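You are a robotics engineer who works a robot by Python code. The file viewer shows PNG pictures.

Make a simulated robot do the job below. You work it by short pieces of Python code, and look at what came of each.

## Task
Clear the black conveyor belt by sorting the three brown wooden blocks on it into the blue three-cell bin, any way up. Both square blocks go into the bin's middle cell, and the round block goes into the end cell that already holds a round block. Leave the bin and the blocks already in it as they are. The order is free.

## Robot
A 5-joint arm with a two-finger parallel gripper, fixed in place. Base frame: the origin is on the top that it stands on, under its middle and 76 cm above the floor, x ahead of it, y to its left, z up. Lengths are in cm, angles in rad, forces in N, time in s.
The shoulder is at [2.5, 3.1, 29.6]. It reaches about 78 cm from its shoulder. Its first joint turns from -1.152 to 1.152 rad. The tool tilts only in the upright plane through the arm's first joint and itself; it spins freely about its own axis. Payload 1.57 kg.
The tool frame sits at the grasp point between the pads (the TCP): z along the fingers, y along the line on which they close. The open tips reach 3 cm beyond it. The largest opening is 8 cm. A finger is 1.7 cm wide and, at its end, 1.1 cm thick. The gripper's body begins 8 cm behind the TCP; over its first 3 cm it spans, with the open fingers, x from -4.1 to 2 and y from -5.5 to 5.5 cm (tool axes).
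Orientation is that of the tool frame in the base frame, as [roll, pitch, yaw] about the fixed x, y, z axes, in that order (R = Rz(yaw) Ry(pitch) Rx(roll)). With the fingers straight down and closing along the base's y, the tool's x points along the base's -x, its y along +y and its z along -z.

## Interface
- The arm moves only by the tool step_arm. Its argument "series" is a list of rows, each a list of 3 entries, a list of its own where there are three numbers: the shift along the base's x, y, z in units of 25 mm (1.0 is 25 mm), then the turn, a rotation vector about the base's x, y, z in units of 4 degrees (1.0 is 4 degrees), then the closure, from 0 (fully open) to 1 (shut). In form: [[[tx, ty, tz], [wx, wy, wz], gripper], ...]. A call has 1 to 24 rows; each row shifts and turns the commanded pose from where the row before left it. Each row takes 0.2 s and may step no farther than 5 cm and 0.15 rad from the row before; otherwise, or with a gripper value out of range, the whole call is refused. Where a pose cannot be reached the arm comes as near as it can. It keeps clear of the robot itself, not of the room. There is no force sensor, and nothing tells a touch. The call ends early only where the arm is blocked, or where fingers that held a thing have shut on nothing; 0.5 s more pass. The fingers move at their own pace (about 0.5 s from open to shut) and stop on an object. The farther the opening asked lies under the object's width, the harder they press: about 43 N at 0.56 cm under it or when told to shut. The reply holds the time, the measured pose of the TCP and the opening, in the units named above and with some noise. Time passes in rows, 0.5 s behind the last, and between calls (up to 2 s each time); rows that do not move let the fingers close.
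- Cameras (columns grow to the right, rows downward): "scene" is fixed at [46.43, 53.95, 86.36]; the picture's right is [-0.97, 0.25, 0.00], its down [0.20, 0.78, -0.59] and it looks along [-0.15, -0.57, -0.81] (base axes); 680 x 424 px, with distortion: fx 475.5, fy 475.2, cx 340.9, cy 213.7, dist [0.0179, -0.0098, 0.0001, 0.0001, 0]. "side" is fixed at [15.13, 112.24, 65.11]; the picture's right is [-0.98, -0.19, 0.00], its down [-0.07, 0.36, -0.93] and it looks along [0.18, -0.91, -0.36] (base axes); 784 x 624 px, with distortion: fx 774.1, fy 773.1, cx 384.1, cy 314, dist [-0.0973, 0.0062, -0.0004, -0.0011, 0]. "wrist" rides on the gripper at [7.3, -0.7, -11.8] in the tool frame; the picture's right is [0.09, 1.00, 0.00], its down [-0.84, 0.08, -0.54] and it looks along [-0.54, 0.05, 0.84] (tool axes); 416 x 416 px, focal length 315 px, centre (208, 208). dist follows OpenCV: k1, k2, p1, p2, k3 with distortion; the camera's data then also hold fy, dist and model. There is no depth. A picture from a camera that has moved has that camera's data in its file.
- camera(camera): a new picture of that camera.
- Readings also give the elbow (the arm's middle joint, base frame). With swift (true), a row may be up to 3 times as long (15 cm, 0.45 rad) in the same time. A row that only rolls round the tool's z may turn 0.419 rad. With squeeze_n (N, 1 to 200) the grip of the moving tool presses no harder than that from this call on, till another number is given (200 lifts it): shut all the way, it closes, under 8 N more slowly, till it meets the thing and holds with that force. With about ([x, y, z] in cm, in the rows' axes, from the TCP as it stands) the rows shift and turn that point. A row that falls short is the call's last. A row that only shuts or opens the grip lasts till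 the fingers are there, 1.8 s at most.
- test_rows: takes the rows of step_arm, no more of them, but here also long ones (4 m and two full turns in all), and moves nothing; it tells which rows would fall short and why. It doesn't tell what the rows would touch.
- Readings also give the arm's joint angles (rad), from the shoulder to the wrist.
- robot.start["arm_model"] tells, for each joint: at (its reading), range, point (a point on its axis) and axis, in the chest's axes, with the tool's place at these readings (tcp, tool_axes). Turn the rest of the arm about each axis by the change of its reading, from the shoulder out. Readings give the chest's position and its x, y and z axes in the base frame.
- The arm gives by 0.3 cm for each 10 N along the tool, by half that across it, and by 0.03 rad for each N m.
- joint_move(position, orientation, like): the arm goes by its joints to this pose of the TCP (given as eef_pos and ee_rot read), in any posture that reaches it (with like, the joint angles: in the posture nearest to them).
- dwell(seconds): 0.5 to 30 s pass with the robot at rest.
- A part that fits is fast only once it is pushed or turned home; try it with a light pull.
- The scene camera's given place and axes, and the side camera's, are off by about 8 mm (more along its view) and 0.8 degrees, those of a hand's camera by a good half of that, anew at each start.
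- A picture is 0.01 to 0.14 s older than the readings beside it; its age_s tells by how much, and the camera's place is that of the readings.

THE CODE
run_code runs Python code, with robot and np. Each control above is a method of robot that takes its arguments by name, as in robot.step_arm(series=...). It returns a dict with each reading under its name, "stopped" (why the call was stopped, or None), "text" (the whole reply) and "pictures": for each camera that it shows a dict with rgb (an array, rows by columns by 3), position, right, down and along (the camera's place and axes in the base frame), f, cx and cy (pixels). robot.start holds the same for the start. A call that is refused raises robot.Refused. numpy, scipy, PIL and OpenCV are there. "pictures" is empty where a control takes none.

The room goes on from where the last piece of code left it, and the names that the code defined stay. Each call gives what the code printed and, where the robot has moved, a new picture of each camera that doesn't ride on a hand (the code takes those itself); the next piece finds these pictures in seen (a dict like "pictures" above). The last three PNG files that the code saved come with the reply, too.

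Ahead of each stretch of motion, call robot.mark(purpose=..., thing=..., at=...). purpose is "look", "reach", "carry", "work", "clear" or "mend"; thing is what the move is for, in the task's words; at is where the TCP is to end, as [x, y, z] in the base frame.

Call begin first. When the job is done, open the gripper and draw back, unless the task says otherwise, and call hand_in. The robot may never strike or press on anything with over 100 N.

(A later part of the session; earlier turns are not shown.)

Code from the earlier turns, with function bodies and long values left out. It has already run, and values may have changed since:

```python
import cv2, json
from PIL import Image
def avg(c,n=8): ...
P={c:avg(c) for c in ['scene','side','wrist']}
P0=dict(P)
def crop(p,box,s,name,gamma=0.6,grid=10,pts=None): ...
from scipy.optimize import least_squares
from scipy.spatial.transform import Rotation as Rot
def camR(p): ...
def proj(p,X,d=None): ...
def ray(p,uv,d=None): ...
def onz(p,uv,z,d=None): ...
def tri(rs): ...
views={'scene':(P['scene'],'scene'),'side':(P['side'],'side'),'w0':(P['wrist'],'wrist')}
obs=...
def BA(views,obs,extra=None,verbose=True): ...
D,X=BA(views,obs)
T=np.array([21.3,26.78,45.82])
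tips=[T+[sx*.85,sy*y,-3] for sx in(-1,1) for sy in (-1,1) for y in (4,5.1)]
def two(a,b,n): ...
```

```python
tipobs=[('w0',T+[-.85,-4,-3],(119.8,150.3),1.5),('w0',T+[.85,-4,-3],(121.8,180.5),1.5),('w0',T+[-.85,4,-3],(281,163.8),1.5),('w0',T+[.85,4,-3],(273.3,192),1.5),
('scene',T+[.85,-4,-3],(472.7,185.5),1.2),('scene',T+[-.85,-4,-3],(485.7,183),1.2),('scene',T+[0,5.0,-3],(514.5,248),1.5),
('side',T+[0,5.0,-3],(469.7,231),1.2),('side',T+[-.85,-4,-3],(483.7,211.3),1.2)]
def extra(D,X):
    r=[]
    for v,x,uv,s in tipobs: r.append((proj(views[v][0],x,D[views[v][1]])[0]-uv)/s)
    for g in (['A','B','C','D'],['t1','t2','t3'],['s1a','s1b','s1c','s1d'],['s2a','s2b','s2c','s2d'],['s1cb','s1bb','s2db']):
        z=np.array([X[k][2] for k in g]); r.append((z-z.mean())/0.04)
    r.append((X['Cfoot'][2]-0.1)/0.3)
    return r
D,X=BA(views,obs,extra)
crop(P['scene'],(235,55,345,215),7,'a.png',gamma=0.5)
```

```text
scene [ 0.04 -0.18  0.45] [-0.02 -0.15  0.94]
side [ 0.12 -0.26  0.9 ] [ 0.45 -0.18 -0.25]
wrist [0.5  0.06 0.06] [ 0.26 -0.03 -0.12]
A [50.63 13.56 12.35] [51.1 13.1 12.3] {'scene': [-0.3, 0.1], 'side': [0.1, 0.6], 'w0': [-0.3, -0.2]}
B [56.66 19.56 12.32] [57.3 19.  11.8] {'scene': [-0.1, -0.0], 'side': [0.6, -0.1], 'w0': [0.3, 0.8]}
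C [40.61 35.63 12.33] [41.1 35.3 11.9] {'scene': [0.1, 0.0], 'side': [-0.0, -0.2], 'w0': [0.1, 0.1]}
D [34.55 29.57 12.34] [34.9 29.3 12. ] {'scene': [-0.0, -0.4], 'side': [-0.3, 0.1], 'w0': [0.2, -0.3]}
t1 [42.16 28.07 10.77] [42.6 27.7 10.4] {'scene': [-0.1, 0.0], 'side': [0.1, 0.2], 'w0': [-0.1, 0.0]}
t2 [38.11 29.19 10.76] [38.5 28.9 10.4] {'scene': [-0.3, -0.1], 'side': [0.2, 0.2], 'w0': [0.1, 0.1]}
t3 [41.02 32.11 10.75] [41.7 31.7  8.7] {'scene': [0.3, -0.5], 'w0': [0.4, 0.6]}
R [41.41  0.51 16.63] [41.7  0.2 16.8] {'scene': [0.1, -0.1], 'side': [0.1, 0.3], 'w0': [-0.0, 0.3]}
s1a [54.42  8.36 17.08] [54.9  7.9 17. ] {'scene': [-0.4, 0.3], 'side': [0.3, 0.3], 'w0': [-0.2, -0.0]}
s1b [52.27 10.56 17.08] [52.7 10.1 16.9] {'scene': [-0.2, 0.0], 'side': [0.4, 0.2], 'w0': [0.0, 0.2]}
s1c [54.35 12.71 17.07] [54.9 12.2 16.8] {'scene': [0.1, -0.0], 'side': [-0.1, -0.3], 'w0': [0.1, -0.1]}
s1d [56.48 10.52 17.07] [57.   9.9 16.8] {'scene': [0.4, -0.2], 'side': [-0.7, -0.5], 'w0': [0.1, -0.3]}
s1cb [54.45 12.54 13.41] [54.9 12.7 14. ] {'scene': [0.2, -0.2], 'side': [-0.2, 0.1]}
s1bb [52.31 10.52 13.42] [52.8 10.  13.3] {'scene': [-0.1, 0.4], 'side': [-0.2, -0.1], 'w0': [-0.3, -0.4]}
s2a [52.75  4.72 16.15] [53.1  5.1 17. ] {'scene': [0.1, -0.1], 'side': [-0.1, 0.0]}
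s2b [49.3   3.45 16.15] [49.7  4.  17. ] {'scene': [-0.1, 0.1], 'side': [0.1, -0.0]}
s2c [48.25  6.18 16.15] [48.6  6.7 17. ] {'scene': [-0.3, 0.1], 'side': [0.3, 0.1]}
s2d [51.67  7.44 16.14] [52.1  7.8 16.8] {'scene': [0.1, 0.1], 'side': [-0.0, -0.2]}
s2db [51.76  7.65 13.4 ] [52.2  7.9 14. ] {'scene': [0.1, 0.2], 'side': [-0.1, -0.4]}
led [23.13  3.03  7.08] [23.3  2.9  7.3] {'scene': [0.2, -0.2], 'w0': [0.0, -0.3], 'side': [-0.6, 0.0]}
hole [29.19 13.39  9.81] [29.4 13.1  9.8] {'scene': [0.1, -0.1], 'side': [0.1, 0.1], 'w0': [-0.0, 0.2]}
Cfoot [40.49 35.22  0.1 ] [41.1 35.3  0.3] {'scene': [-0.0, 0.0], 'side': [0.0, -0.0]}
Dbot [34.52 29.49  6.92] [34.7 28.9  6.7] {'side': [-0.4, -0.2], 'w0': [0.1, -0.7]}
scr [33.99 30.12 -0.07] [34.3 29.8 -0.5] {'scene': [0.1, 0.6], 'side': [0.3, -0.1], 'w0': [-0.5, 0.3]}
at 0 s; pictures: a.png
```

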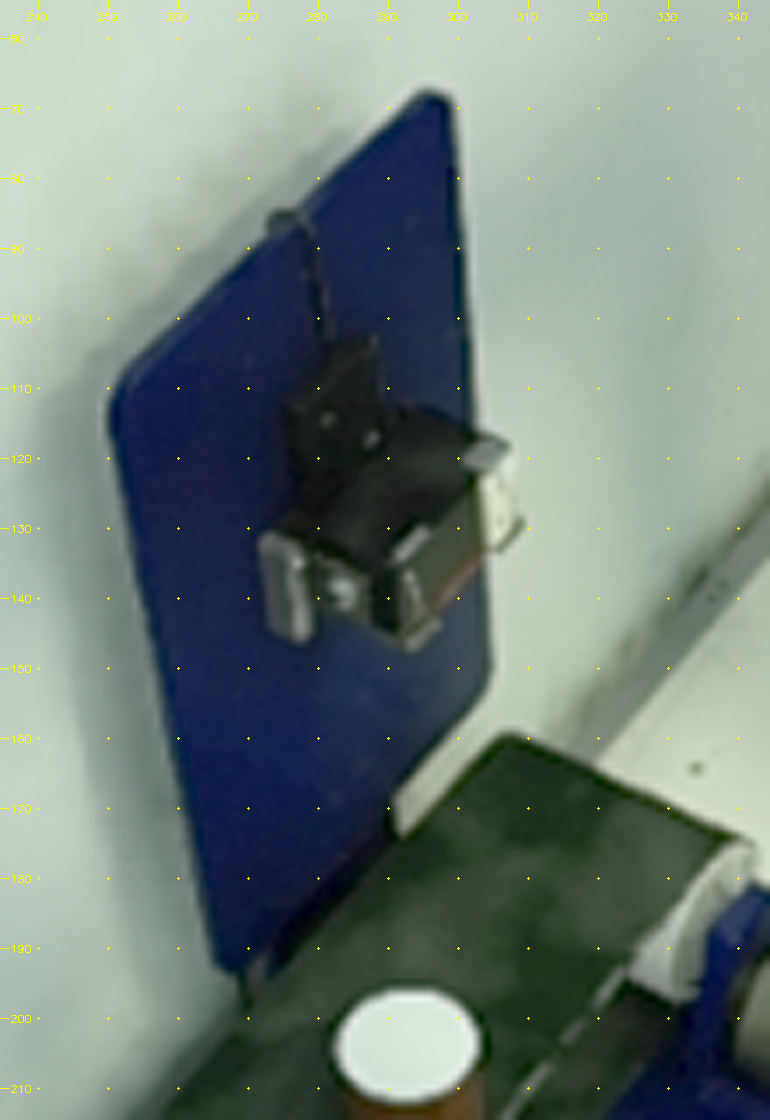

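```python
def T2(a,b): return tri([ray(P0['scene'],a,D['scene']),ray(P0['side'],b,D['side'])])
u=np.array([1,1,0])/2**.5; w=np.array([1,-1,0])/2**.5
def uw(x): return np.array([x@u,x@w,x[2]]).round(2)
pts={'plateTL':T2((250,109.5),(334.3,212.5)),'plateTR':T2((299,64.5),(404.7,201)),'camFrontTopL':T2((291,134),(373,257)),'camFrontBotL':T2((293.5,146),(376,273)),
'camR':T2((304,119.5),(398,254)),'camLtop':T2((274,131),(359,255)),'camLbot':T2((277,146),(361.5,274)),'laptopTR':T2((221,336),(209,357)),'screenTR':T2((221.5,349.5),(201.5,372.5))}
for k,v in pts.items(): print(k,v.round(1),uw(v))
for k in X: print(k,uw(X[k]))
zb=13.4
for uv in [(313,206.5),(250,285),(307,159),(200,285)]: print('belt',uw(onz(P0['scene'],uv,zb,D['scene'])))
for n,uv in dict(i1=(256.5,292.5),i2=(228.5,327.5),i3=(262.7,348.5),i4=(290.3,311.5),m1=(293.3,313.3),m2=(266,350.3),m3=(299.8,371.5),m4=(325.7,332.5)).items(): print(n,uw(onz(P0['scene'],uv,12.33,D['scene'])))
print('round in bin',uw(onz(P0['scene'],(274.5,319.7),10.76,D['scene'])),uw(onz(P0['scene'],(263.3,321),10.76,D['scene'])),uw(tri([ray(P0['scene'],(274.5,319.7),D['scene']),ray(P0['wrist'],(151,223),D['wrist'])])))
print(np.linalg.norm(onz(P0['scene'],(282.5,204.3),16.63,D['scene'])-onz(P0['scene'],(303.2,203.5),16.63,D['scene'])))
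for uv in [(320,156),(356,118),(100,400)]: print('wall',uw(onz(P0['scene'],uv,0,D['scene'])))
crop(P['side'],(420,0,620,240),5,'a.png')
```

```text
plateTL [45.9 -6.3 34.2] [28.06 36.91 34.16]
plateTR [ 36.1 -15.8  34.2] [14.38 36.7  34.21]
camFrontTopL [39.8 -6.8 26.9] [23.32 32.91 26.86]
camFrontBotL [39.4 -6.6 24.1] [23.17 32.56 24.1 ]
camR [ 36.5 -10.7  26.2] [18.25 33.4  26.24]
camLtop [42.5 -8.6 26.5] [23.99 36.12 26.49]
camLbot [42.2 -8.2 23.2] [24.07 35.63 23.23]
laptopTR [55.6 25.1 22. ] [57.05 21.59 22.01]
screenTR [56.1 26.4 20.4] [58.35 20.99 20.37]
A [45.39 26.21 12.35]
B [53.89 26.23 12.32]
C [53.91  3.52 12.33]
D [45.34  3.52 12.34]
t1 [49.66  9.97 10.77]
t2 [47.59  6.31 10.76]
t3 [51.71  6.3  10.75]
R [29.64 28.92 16.63]
s1a [44.39 32.58 17.08]
s1b [44.43 29.49 17.08]
s1c [47.42 29.44 17.07]
s1d [47.38 32.5  17.07]
s1cb [47.37 29.64 13.41]
s1bb [44.43 29.55 13.42]
s2a [40.64 33.97 16.15]
s2b [37.3  32.42 16.15]
s2c [38.49 29.75 16.15]
s2d [41.8  31.27 16.14]
s2db [42.01 31.19 13.4 ]
led [18.5  14.21  7.08]
hole [30.1  11.17  9.81]
Cfoot [53.54  3.72  0.1 ]
Dbot [45.26  3.56  6.92]
scr [45.33  2.74 -0.07]
belt [26.27 26.88 13.4 ]
belt [45.86 26.86 13.4 ]
belt [16.66 34.63 13.4 ]
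belt [50.26 34.07 13.4 ]
i1 [46.05 25.52 12.33]
i2 [53.45 25.58 12.33]
i3 [53.38 18.74 12.33]
i4 [45.92 18.61 12.33]
m1 [45.92 18.   12.33]
m2 [53.34 18.12 12.33]
m3 [53.33 11.69 12.33]
m4 [45.94 11.63 12.33]
round in bin [47.99 20.53 10.76] [49.16 22.   10.76] [47.91 20.65 10.55]
3.7787909769462233
wall [ 4.22 39.8   0.  ]
wall [-12.13  39.06   0.  ]
wall [72.33 41.19  0.  ]
at 0 s; pictures: a.png
```

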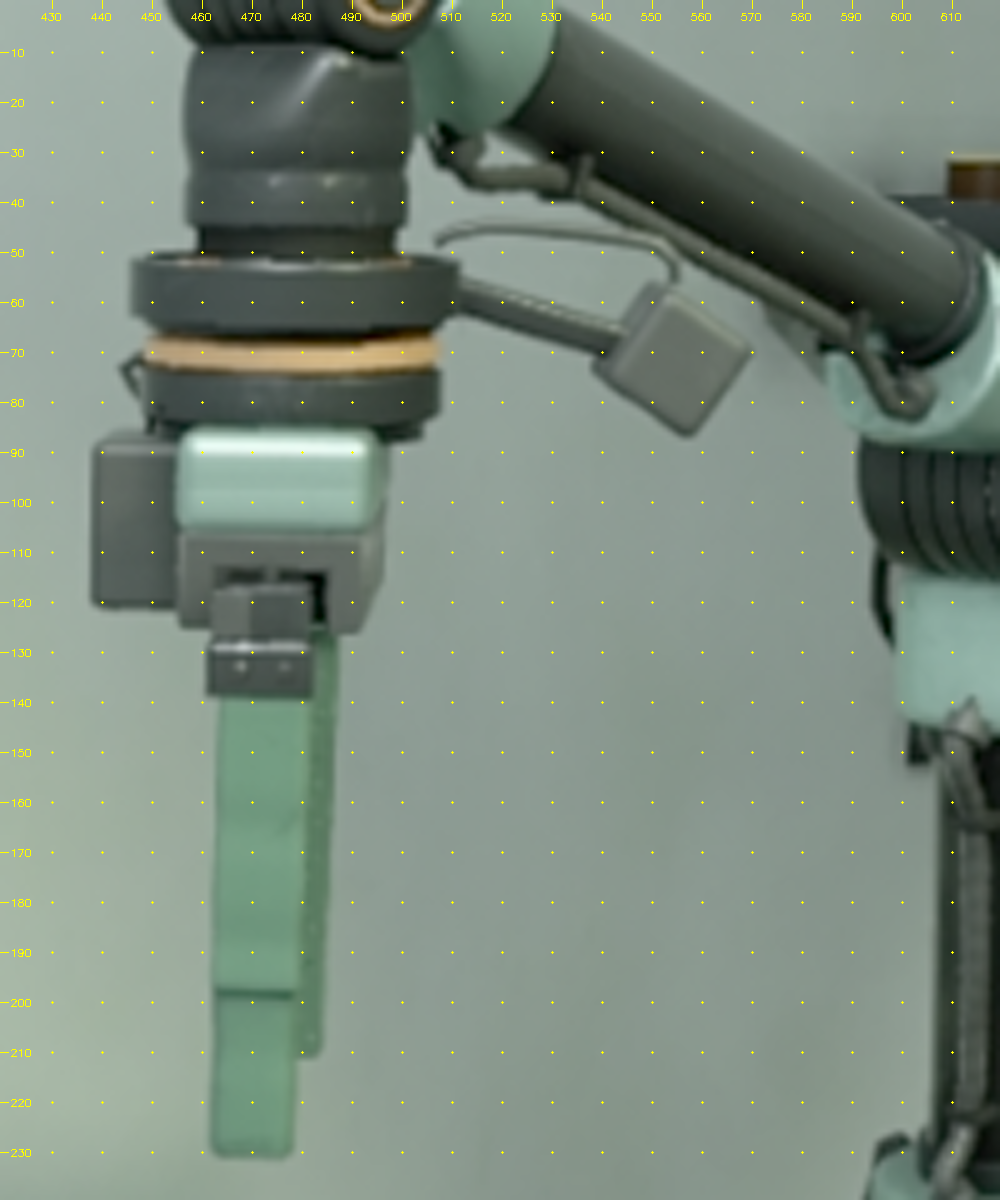

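```python
for uv in [(119.8,150.3),(107,148.3),(97,150.5),(90,159),(83,171),(75,181),(62,184),(52,197),(40,210),(30,223),(20,240),(0,261)]:
    o,v=ray(P0['wrist'],uv,D['wrist']); x=o+v*(T[0]-.85-o[0])/v[0]; print(uv,'thick',round(T[1]-4-x[1],2),'above tip',round(x[2]-T[2]+3,2))
def B(U,W,Z): return U*u+W*w+np.array([0,0,Z])
wl=[B(U,W,0) for W in(38,40,42) for U in range(-40,10,4)]
crop(P0['scene'],(300,20,460,180),5,'a.png',pts=proj(P0['scene'],wl,D['scene']))
crop(P0['scene'],(150,320,300,424),6,'b.png')
crop(P0['side'],(160,340,320,624),3.5,'c.png')
def rows_to(p0,R0,p1,R1,g0,g1,n):
    dp=(np.array(p1)-p0)/2.5/n; rv=np.degrees((R1*R0.inv()).as_rotvec())/4/n
    return [[dp.tolist(),rv.tolist(),g0+(g1-g0)*(i+1)/n] for i in range(n)]
Rdown=Rot.from_matrix(np.diag([-1.,1,-1]))
def Ryaw(a): return Rot.from_euler('z',a,degrees=True)*Rdown
print(robot.test_rows(series=rows_to(T,Rdown,B(45.9,31,25),Ryaw(45),0,.3,12)+rows_to(B(45.9,31,25),Ryaw(45),B(45.9,31,18.5),Ryaw(45),.3,.3,2)+rows_to(B(45.9,31,18.5),Ryaw(45),B(51.5,15,12),Ryaw(45),.3,.3,5))['text'])
```

```text
(119.8, 150.3) thick 0.03 above tip 0.02
(107, 148.3) thick 0.68 above tip -0.09
(97, 150.5) thick 1.07 above tip 0.27
(90, 159) thick 1.09 above tip 1.27
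(83, 171) thick 1.01 above tip 2.49
(75, 181) thick 1.03 above tip 3.39
(62, 184) thick 1.43 above tip 3.71
(52, 197) thick 1.41 above tip 4.7
(40, 210) thick 1.46 above tip 5.57
(30, 223) thick 1.44 above tip 6.33
(20, 240) thick 1.34 above tip 7.19
(0, 261) thick 1.43 above tip 8.12
every row is in reach
at 0 s; pictures: scene, side, a.png, b.png, c.png
```

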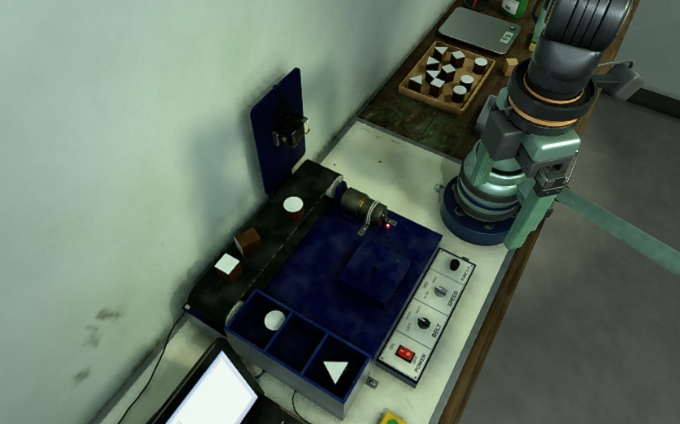

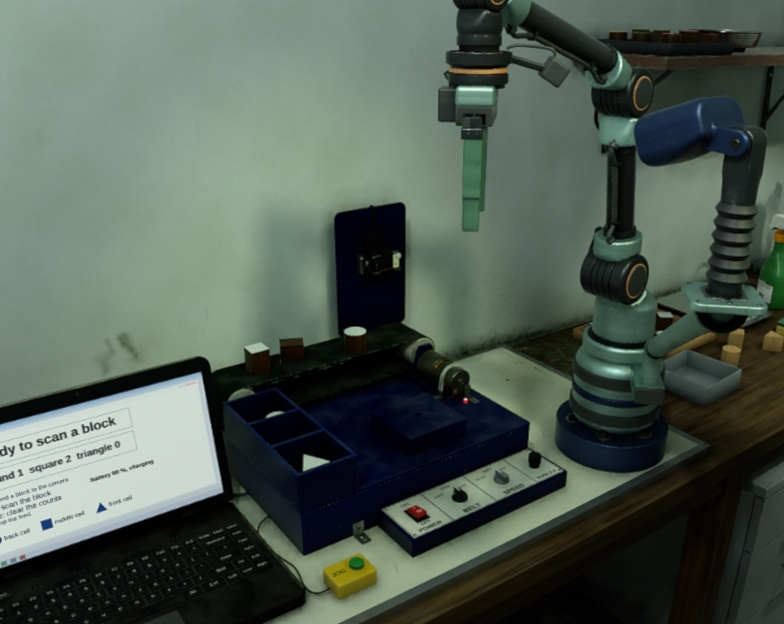

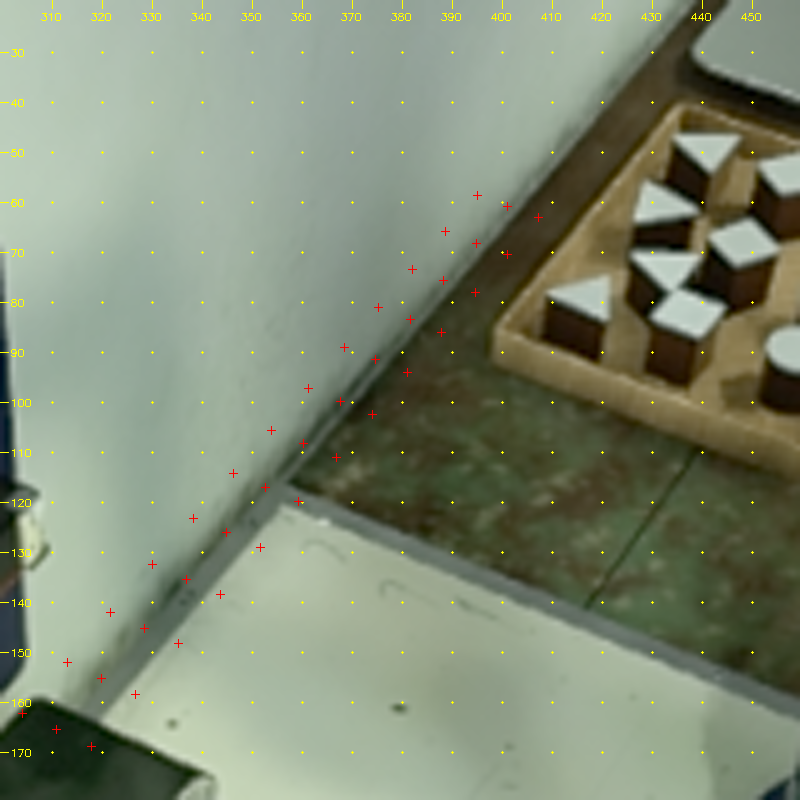

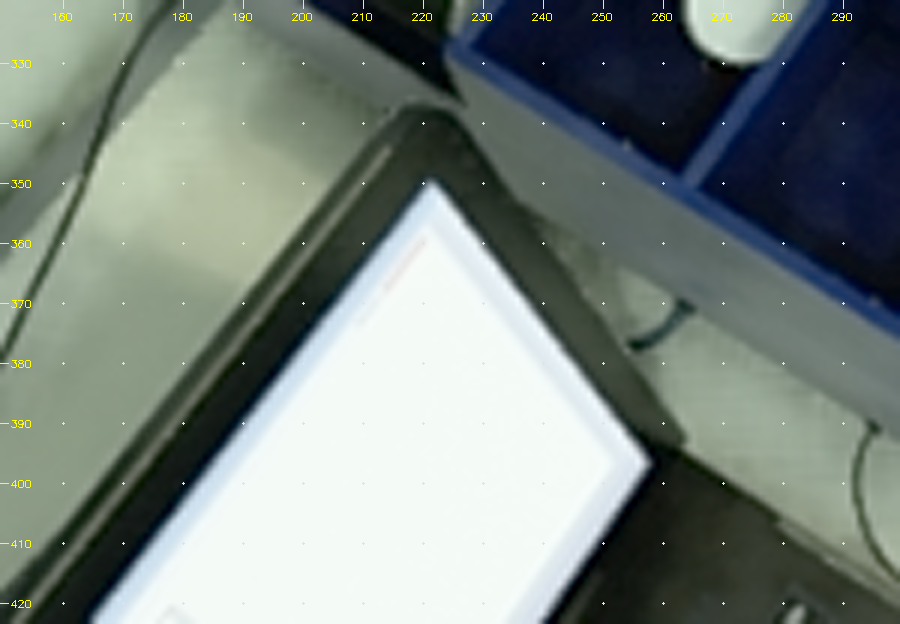

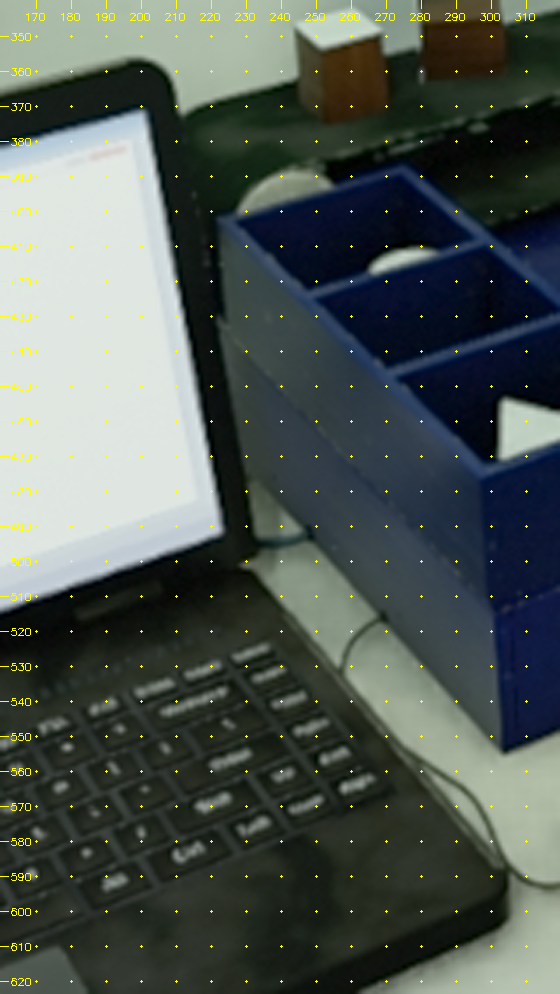

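```python
S=dict(p=T.copy(),yaw=0.,g=0.)
def smooth_path(way,n,rad=3.0,ease=True):
    way=[np.array(x,float) for x in way]; pts=[way[0]]
    for a,b,c in zip(way,way[1:],way[2:]):
        r1=min(rad,np.linalg.norm(b-a)*.5); r2=min(rad,np.linalg.norm(c-b)*.5)
        s=b+(a-b)/np.linalg.norm(a-b)*r1; e=b+(c-b)/np.linalg.norm(c-b)*r2
        pts+=[(1-t)**2*s+2*t*(1-t)*b+t*t*e for t in np.linspace(0,1,12)]
    pts=np.array(pts+[way[-1]]); L=np.r_[0,np.cumsum(np.linalg.norm(np.diff(pts,axis=0),axis=1))]
    t=np.linspace(0,1,n+1); s=(0.75*(3*t*t-2*t**3)+0.25*t) if ease else t
    return np.c_[[np.interp(s*L[-1],L,pts[:,i]) for i in range(3)]].T,s
def plan(way,n,yaw=None,g=None,rad=3.0,yr=(0,1),gr=(0,1)):
    pts,s=smooth_path([S['p']]+list(way),n,rad)
    yaw=S['yaw'] if yaw is None else yaw; g=S['g'] if g is None else g
    Y=S['yaw']+(yaw-S['yaw'])*np.clip((s-yr[0])/(yr[1]-yr[0]),0,1); G=S['g']+(g-S['g'])*np.clip((s-gr[0])/(gr[1]-gr[0]),0,1)
    rows=[[((pts[i+1]-pts[i])/2.5).tolist(),[0,0,float(Y[i+1]-Y[i])/4],float(G[i+1])] for i in range(n)]
    return rows,dict(p=pts[-1],yaw=yaw,g=g),pts,Y
def go(way,n,yaw=None,g=None,rad=3.0,yr=(0,1),gr=(0,1),**kw):
    global last
    rows,S1,_,_=plan(way,n,yaw,g,rad,yr,gr)
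    last=robot.step_arm(series=rows,**kw); S.update(S1)
    print(last['text']); print('stopped',last['stopped'],'cmd',S['p'].round(2),uw(S['p']),'meas uw',uw(np.array(last['eef_pos'])))
    return last
def gw(width): return 1-width/8
robot.mark(purpose='reach',thing='upright square block on the belt',at=B(45.9,31,18.6).round(1).tolist())
r=go([B(45.9,30,28),B(45.9,31,22.5)],15,yaw=45,g=gw(5.2),rad=6,yr=(0,.85),gr=(0.2,.8))
W1=avg('wrist',5); P1={c:avg(c,5) for c in('scene','side')}
known=[X[k] for k in ['A','B','C','D','s1a','s1b','s1c','s1d','s2a','s2b','s2c','s2d']]
crop(W1,(0,0,416,416),2.6,'a.png',grid=20,pts=proj(W1,known,D['wrist']))
```

```text
clock: 3.5
eef_pos: [54.23, 10.46, 22.62]
ee_rot: [3.141, -0.004, -2.357]
gripper_width: 5.2
joint angles: [-0.192, 0.855, 0.0, 0.815, 0.0, 1.475, -0.595]
elbow: [24.75, 5.09, 44.61]
joints allow a turn about the tool's z of: [3.491, -2.269]
chest position: [0.05, 0.01, 29.6]
chest axes: [[1.0, 0.0, 0.0], [0.0, 1.0, 0.0], [0.0, 0.0, 1.0]]
stopped None cmd [54.38 10.54 22.5 ] [45.9 31.  22.5] meas uw [45.74 30.95 22.62]
at 4 s; pictures: scene, side, a.png
```

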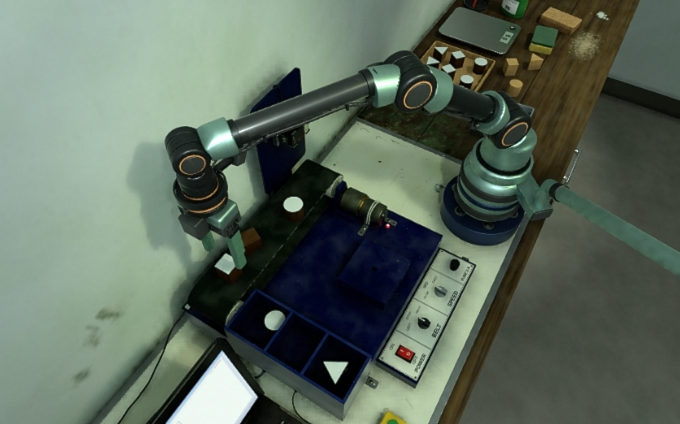

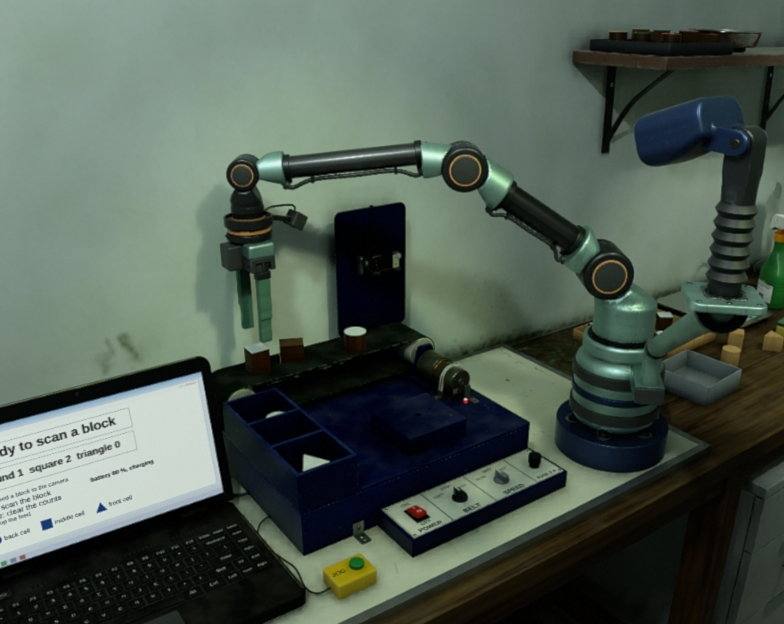

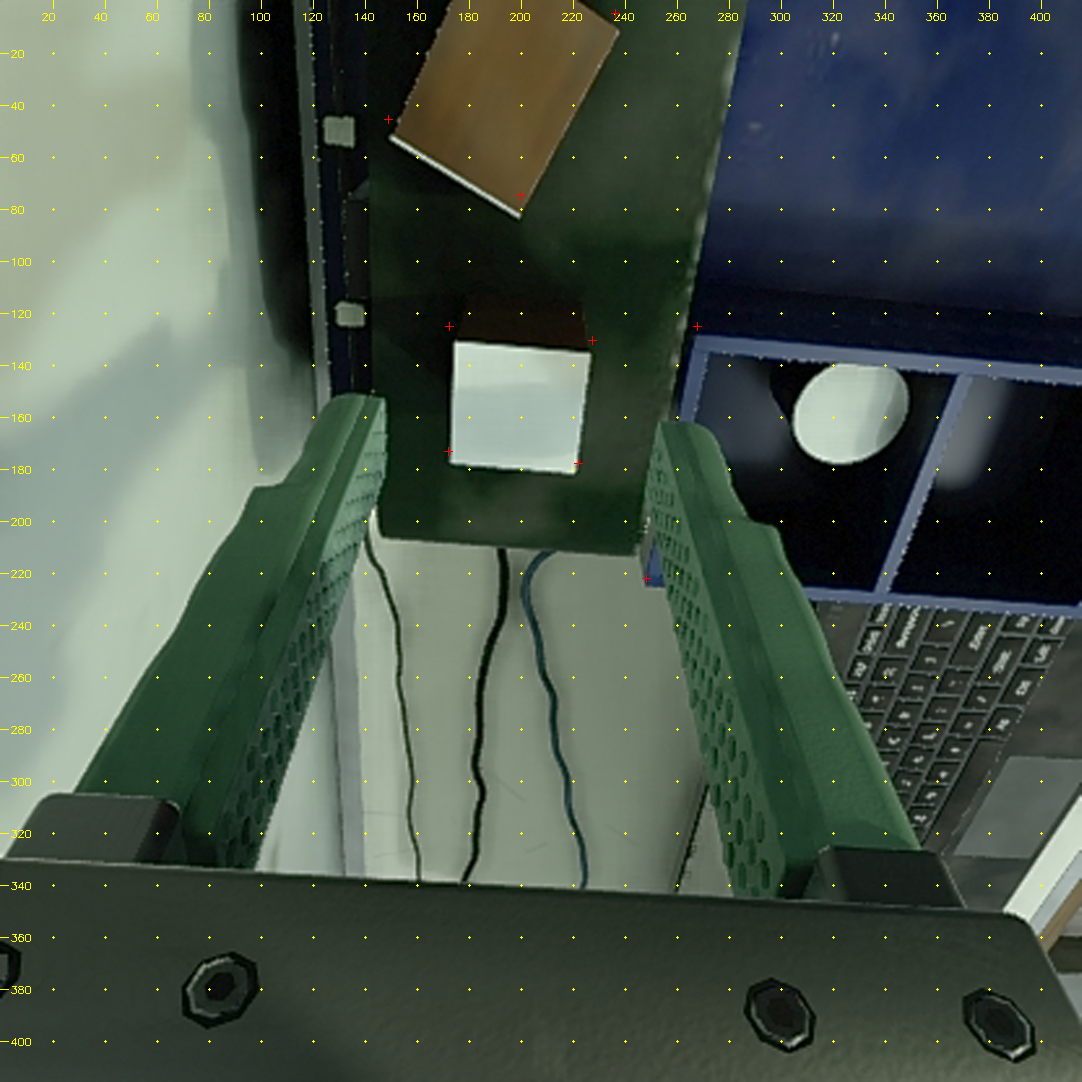

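```python
print({k:v for k,v in W1.items() if k!='rgb'})
for i in range(4): print(robot.camera(camera='wrist')['pictures']['wrist']['position'])
crop(W1,(130,0,270,200),5.5,'a.png')
crop(W1,(240,115,416,245),6.5,'b.png',gamma=.5)
crop(P1['scene'],(190,225,260,285),9,'/tmp/b1.jpg')
crop(P1['side'],(230,305,290,365),9,'/tmp/b2.jpg')
two('/tmp/b1.jpg','/tmp/b2.jpg','c.png')
```

```text
{'position': array([49.63,  4.83, 34.32]), 'right': array([-0.7697,  0.6385,  0.0019]), 'down': array([0.5377, 0.6465, 0.5411]), 'along': array([ 0.3443,  0.4176, -0.841 ]), 'f': 315.3, 'cx': 208.0, 'cy': 208.0, 'age_s': 0.027}
[49.63  4.83 34.32]
[49.63  4.83 34.32]
[49.63  4.83 34.32]
[49.63  4.83 34.32]
at 4 s; pictures: a.png, b.png, c.png
```

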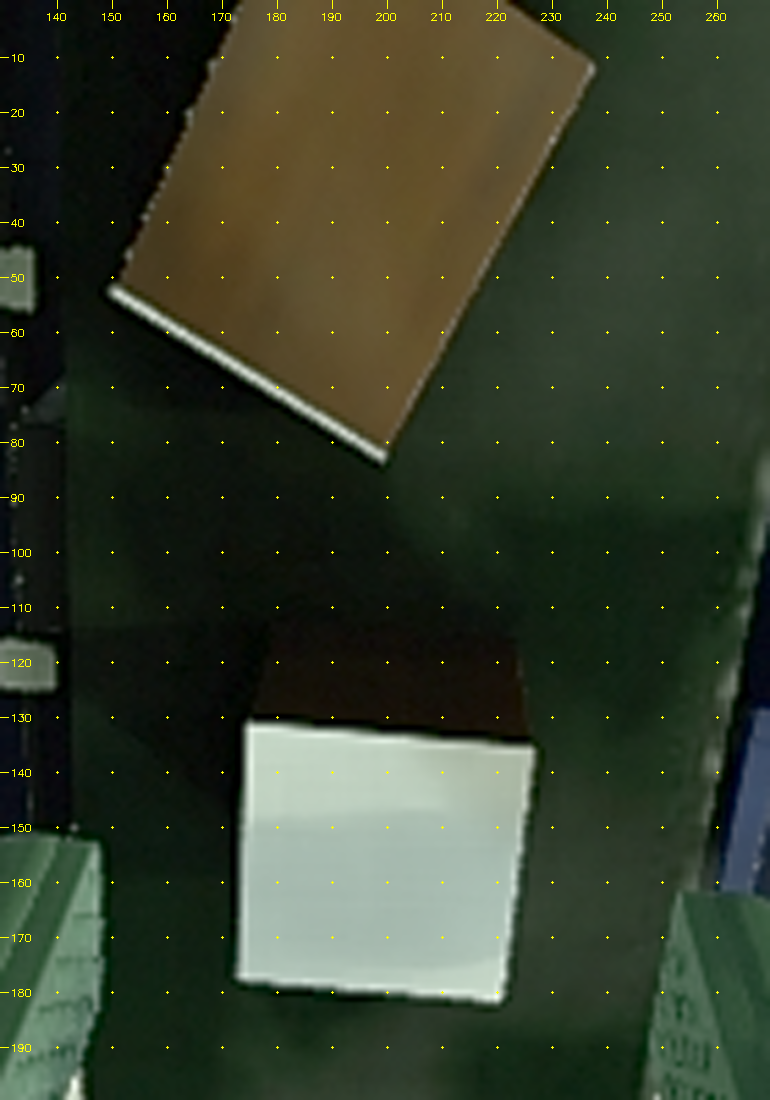

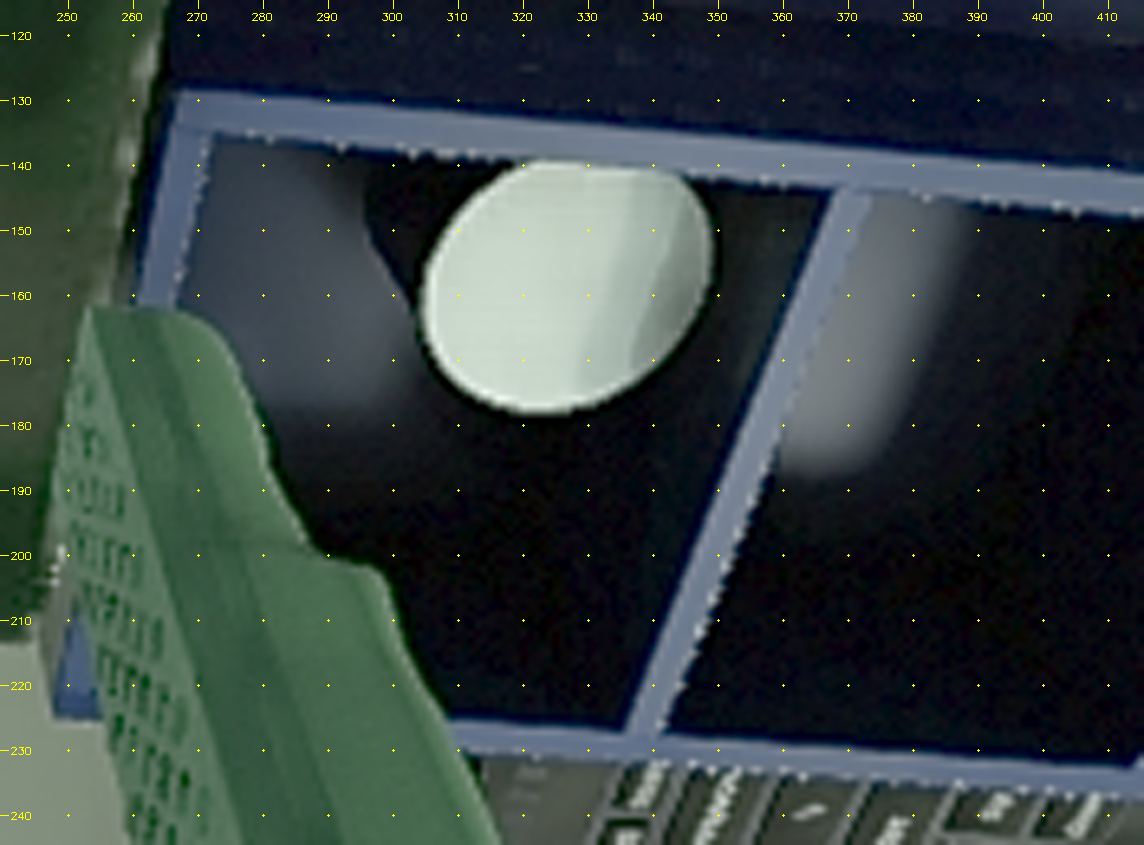

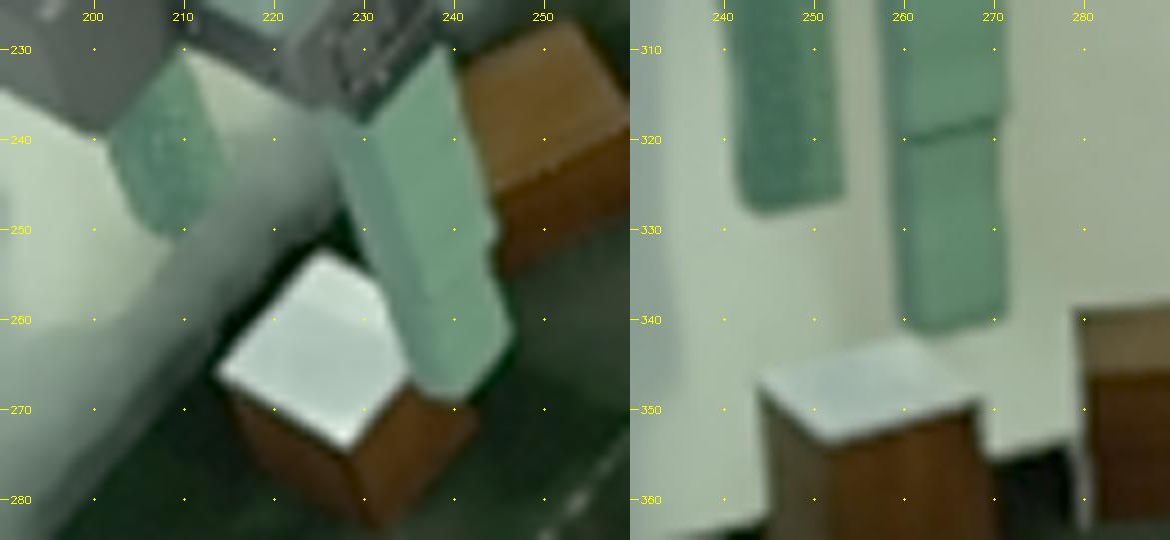

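```python
views['w1']=(W1,'wrist')
for k,uv in dict(s1a=(174.2,130.5),s1b=(227,135.2),s1c=(221.2,182),s1d=(172.5,177.8),s2a=(149,53),s2c=(238,11.5),s2d=(199.3,84),A=(266.8,128.2),B=(247.5,225)).items(): obs[k]['w1']=uv
obs['i1']=dict(w1=(271.9,135.0),scene=(256.5,292.3),side=(274,389.5))
obs['d1']=dict(w1=(370.6,143.8),scene=(291.8,312.3),w0=(179.7,192.7)) ; obs['d1'].pop('w0'); obs['d1']['side']=(296,409.2)
obs['d2']=dict(w1=(338.2,227.3),scene=(264.3,349.4),side=(248.5,423.3))
def toolpose(r): return np.array(r['eef_pos']),Rot.from_euler('xyz',r['ee_rot'])
p1,R1=toolpose(last)
tp=lambda x,y,z=3:p1+R1.apply([x,y,z])
tipobs+=[('side',tp(0,-2.6),(248.4,327.5),.7),('side',tp(0,3.55),(266.4,341),.7),('scene',tp(0,3.55),(243.7,265.3),1),('w1',tp(.85,-2.6),(147.7,152.7),1.5),('w1',tp(.85,2.6),(253,161.8),1.5)]
D,X=BA(views,obs,extra)
for k in X: print(k,uw(X[k]))
```

```text
scene [ 0.09 -0.25  0.3 ] [ 0.03 -0.06  0.88]
side [ 0.28 -0.19  0.85] [ 0.36 -0.05 -0.44]
wrist [ 0.47 -0.1  -0.04] [ 0.62 -0.14 -0.09]
A [50.75 13.62 12.53] [51.1 13.2 12.3] {'scene': [-0.4, -0.1], 'side': [0.0, 0.7], 'w0': [-0.4, -0.3], 'w1': [0.1, 0.1]}
B [56.78 19.66 12.51] [57.2 19.2 12.1] {'scene': [-0.2, 0.1], 'side': [0.4, 0.1], 'w0': [0.3, 0.7], 'w1': [-0.0, -0.2]}
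C [40.7  35.72 12.5 ] [41.1 35.3 11.9] {'scene': [0.2, 0.0], 'side': [-0.1, -0.3], 'w0': [0.1, 0.1]}
D [34.65 29.66 12.51] [34.9 29.3 12. ] {'scene': [0.1, -0.4], 'side': [-0.3, -0.1], 'w0': [0.3, -0.2]}
t1 [42.27 28.14 10.92] [42.6 27.7 10.4] {'scene': [-0.0, 0.0], 'side': [0.0, 0.3], 'w0': [-0.2, 0.0]}
t2 [38.22 29.27 10.92] [38.5 28.9 10.4] {'scene': [-0.2, -0.1], 'side': [0.2, 0.2], 'w0': [0.0, 0.2]}
t3 [41.14 32.2  10.9 ] [41.7 31.7  8.7] {'scene': [0.3, -0.4], 'w0': [0.4, 0.6]}
R [41.51  0.6  16.79] [41.7  0.2 16.8] {'scene': [0.2, -0.1], 'side': [0.1, 0.4], 'w0': [-0.1, 0.5]}
s1a [54.45  8.54 17.32] [54.8  8.  17.2] {'scene': [0.1, 0.5], 'side': [0.5, 0.4], 'w0': [0.2, -0.2], 'w1': [-0.3, 0.0]}
s1b [52.36 10.65 17.29] [52.7 10.2 17.1] {'scene': [-0.2, -0.1], 'side': [0.4, 0.1], 'w0': [-0.0, 0.3], 'w1': [0.0, 0.1]}
s1c [54.45 12.79 17.29] [54.8 12.3 17. ] {'scene': [0.1, -0.2], 'side': [-0.2, -0.3], 'w0': [-0.0, 0.0], 'w1': [0.1, 0.0]}
s1d [56.55 10.65 17.3 ] [56.9 10.1 17. ] {'scene': [0.6, -0.2], 'side': [-0.7, -0.4], 'w0': [0.3, -0.4], 'w1': [-0.1, -0.0]}
s1cb [54.55 12.64 13.63] [54.9 12.7 14. ] {'scene': [0.2, -0.2], 'side': [-0.2, 0.1]}
s1bb [52.41 10.62 13.63] [52.8 10.  13.3] {'scene': [-0.0, 0.3], 'side': [-0.2, -0.0], 'w0': [-0.3, -0.4]}
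s2a [52.89  4.91 16.43] [53.2  4.6 16.6] {'scene': [-0.1, 0.1], 'side': [-0.5, -0.1], 'w1': [0.1, -0.2]}
s2b [49.38  3.63 16.43] [49.7  4.  17. ] {'scene': [0.1, 0.1], 'side': [-0.0, -0.2]}
s2c [48.32  6.37 16.43] [48.7  6.1 16.6] {'scene': [-0.0, 0.2], 'side': [0.3, -0.1], 'w1': [-0.0, 0.0]}
s2d [51.88  7.7  16.43] [52.2  7.4 16.6] {'scene': [-0.5, 0.6], 'side': [-1.1, -0.3], 'w1': [0.2, -0.4]}
s2db [51.86  7.76 13.62] [52.2  7.9 14. ] {'scene': [0.2, 0.2], 'side': [-0.1, -0.4]}
led [23.27  3.14  7.2 ] [23.3  2.9  7.3] {'scene': [0.2, -0.1], 'w0': [-0.0, -0.2], 'side': [-0.5, 0.0]}
hole [29.31 13.47  9.93] [29.4 13.1  9.8] {'scene': [0.1, -0.1], 'side': [0.2, 0.1], 'w0': [-0.0, 0.3]}
Cfoot [40.63 35.29  0.24] [41.1 35.3  0.3] {'scene': [-0.1, -0.0], 'side': [0.0, 0.1]}
Dbot [34.64 29.57  7.07] [34.7 28.9  6.7] {'side': [-0.4, -0.2], 'w0': [0.1, -0.7]}
scr [34.13 30.21  0.09] [34.3 29.8 -0.5] {'scene': [0.1, 0.6], 'side': [0.3, -0.1], 'w0': [-0.5, 0.3]}
i1 [50.75 14.35 12.36] [51.2 14.1 12.3] {'w1': [0.2, 0.0], 'scene': [-0.3, -0.7], 'side': [-0.3, 0.4]}
d1 [45.57 19.54 12.42] [46.  19.3 12.4] {'w1': [-0.2, 0.3], 'scene': [-0.2, -0.0], 'side': [1.2, 0.1]}
d2 [50.89 24.83 12.59] [51.4 24.5 12.4] {'w1': [0.1, -0.2], 'scene': [-0.1, 0.1], 'side': [-0.3, -0.2]}
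A [45.52 26.25 12.53]
B [54.06 26.25 12.51]
C [54.04  3.53 12.5 ]
D [45.47  3.52 12.51]
t1 [49.79  9.99 10.92]
t2 [47.73  6.33 10.92]
t3 [51.85  6.32 10.9 ]
R [29.78 28.93 16.79]
s1a [44.54 32.46 17.32]
s1b [44.55 29.49 17.29]
s1c [47.55 29.46 17.29]
s1d [47.52 32.46 17.3 ]
s1cb [47.51 29.64 13.63]
s1bb [44.57 29.55 13.63]
s2a [40.87 33.93 16.43]
s2b [37.49 32.35 16.43]
s2c [38.67 29.66 16.43]
s2d [42.13 31.24 16.43]
s2db [42.16 31.18 13.62]
led [18.68 14.23  7.2 ]
hole [30.25 11.2   9.93]
Cfoot [53.68  3.78  0.24]
Dbot [45.4   3.58  7.07]
scr [45.5   2.78  0.09]
i1 [46.03 25.74 12.36]
d1 [46.04 18.41 12.42]
d2 [53.54 18.43 12.59]
at 4 s; pictures: none, as the robot has not moved
```

```python
robot.mark(purpose='reach',thing='upright square block on the belt',at=B(46.05,31,18.7).round(1).tolist())
def go(way,n,yaw=None,g=None,rad=3.0,yr=(0,1),gr=(0,1),pre=None,post=None,**kw):
    global last
    rows=[]
    if pre is not None: rows.append([[0,0,0],[0,0,0],float(pre)]); S['g']=pre
    r,S1,_,_=plan(way,n,yaw,g,rad,yr,gr); rows+=r
    if post is not None: rows.append([[0,0,0],[0,0,0],float(post)]); S1['g']=post
    last=robot.step_arm(series=rows,**kw); S.update(S1)
    print({k:last[k] for k in('clock','eef_pos','ee_rot','gripper_width','stopped')}); print('cmd',uw(S['p']),'meas uw',uw(np.array(last['eef_pos'])))
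    return last
go([B(46.12,31.0,18.62)],4,post=1.0,squeeze_n=20)
W2=avg('wrist',5); g1=last
crop(W2,(0,0,416,416),2.6,'a.png',grid=20,pts=proj(W2,[X[k] for k in X if k[0] in 'ABsdi'],D['wrist']))
```

```text
{'clock': 6.7, 'eef_pos': [54.4, 10.75, 18.69], 'ee_rot': [3.14, -0.002, -2.356], 'gripper_width': 2.77, 'stopped': None}
cmd [46.12 31.   18.62] meas uw [46.07 30.87 18.69]
at 7 s; pictures: scene, side, a.png
```

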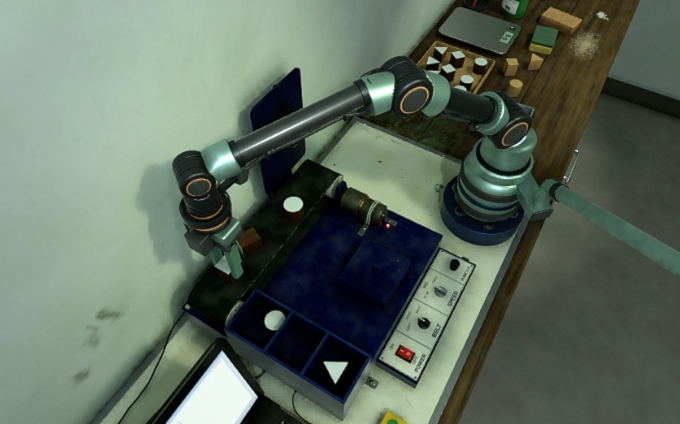

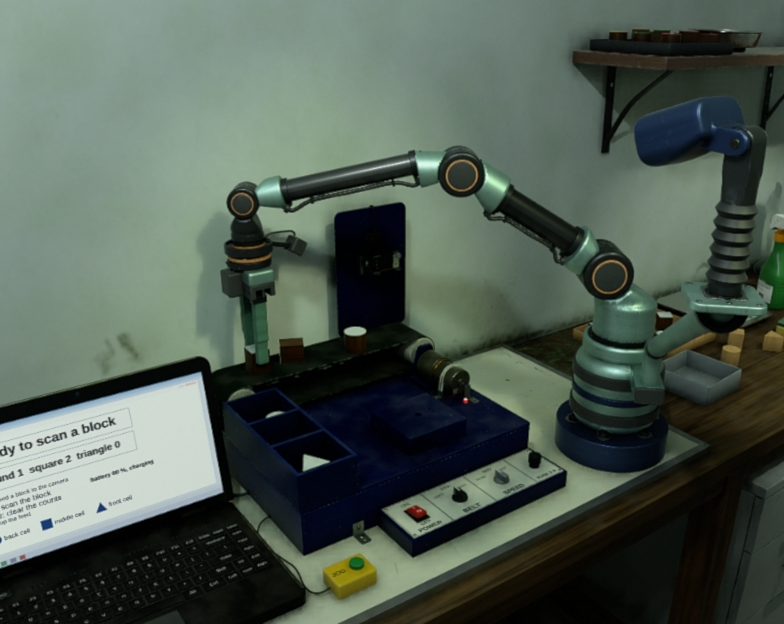

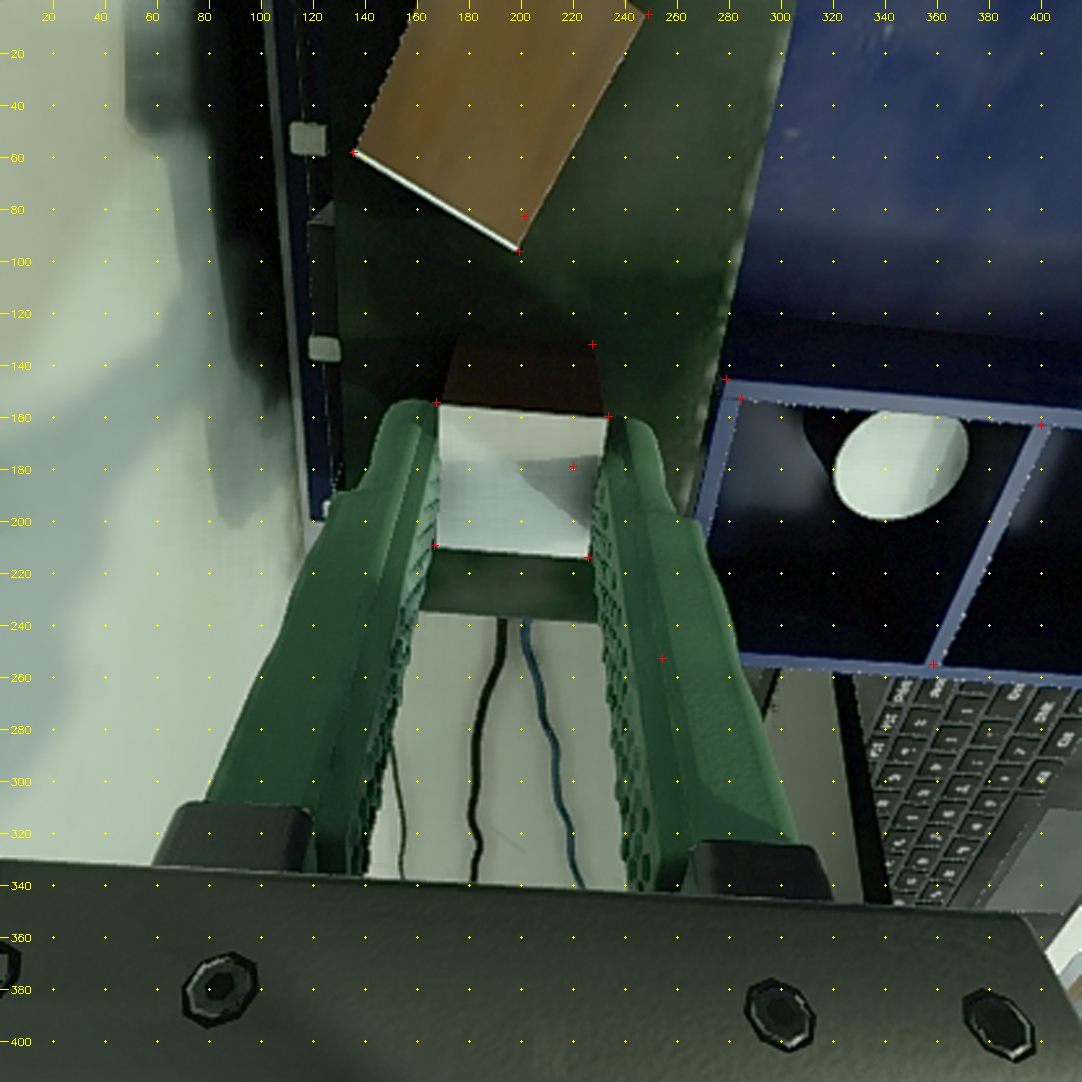

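```python
robot.mark(purpose='carry',thing='first square block into the middle cell',at=B(51.85,14.9,12.8).round(1).tolist())
go([B(46.12,31.0,22.2),B(51.85,14.95,22.2),B(51.85,14.95,18.5)],11,rad=3)
W3=avg('wrist',5)
crop(W3,(0,0,416,416),2.6,'a.png',grid=20,pts=proj(W3,[X[k] for k in X if k[0] in 'ABCDtdi'],D['wrist']))
crop(W3,(120,50,290,225),6,'b.png',gamma=.5)
```

```text
{'clock': 9.3, 'eef_pos': [47.16, 26.05, 18.53], 'ee_rot': [3.141, -0.002, -2.356], 'gripper_width': 2.77, 'stopped': None}
cmd [51.85 14.95 18.5 ] meas uw [51.77 14.93 18.53]
at 9 s; pictures: scene, side, a.png, b.png
```

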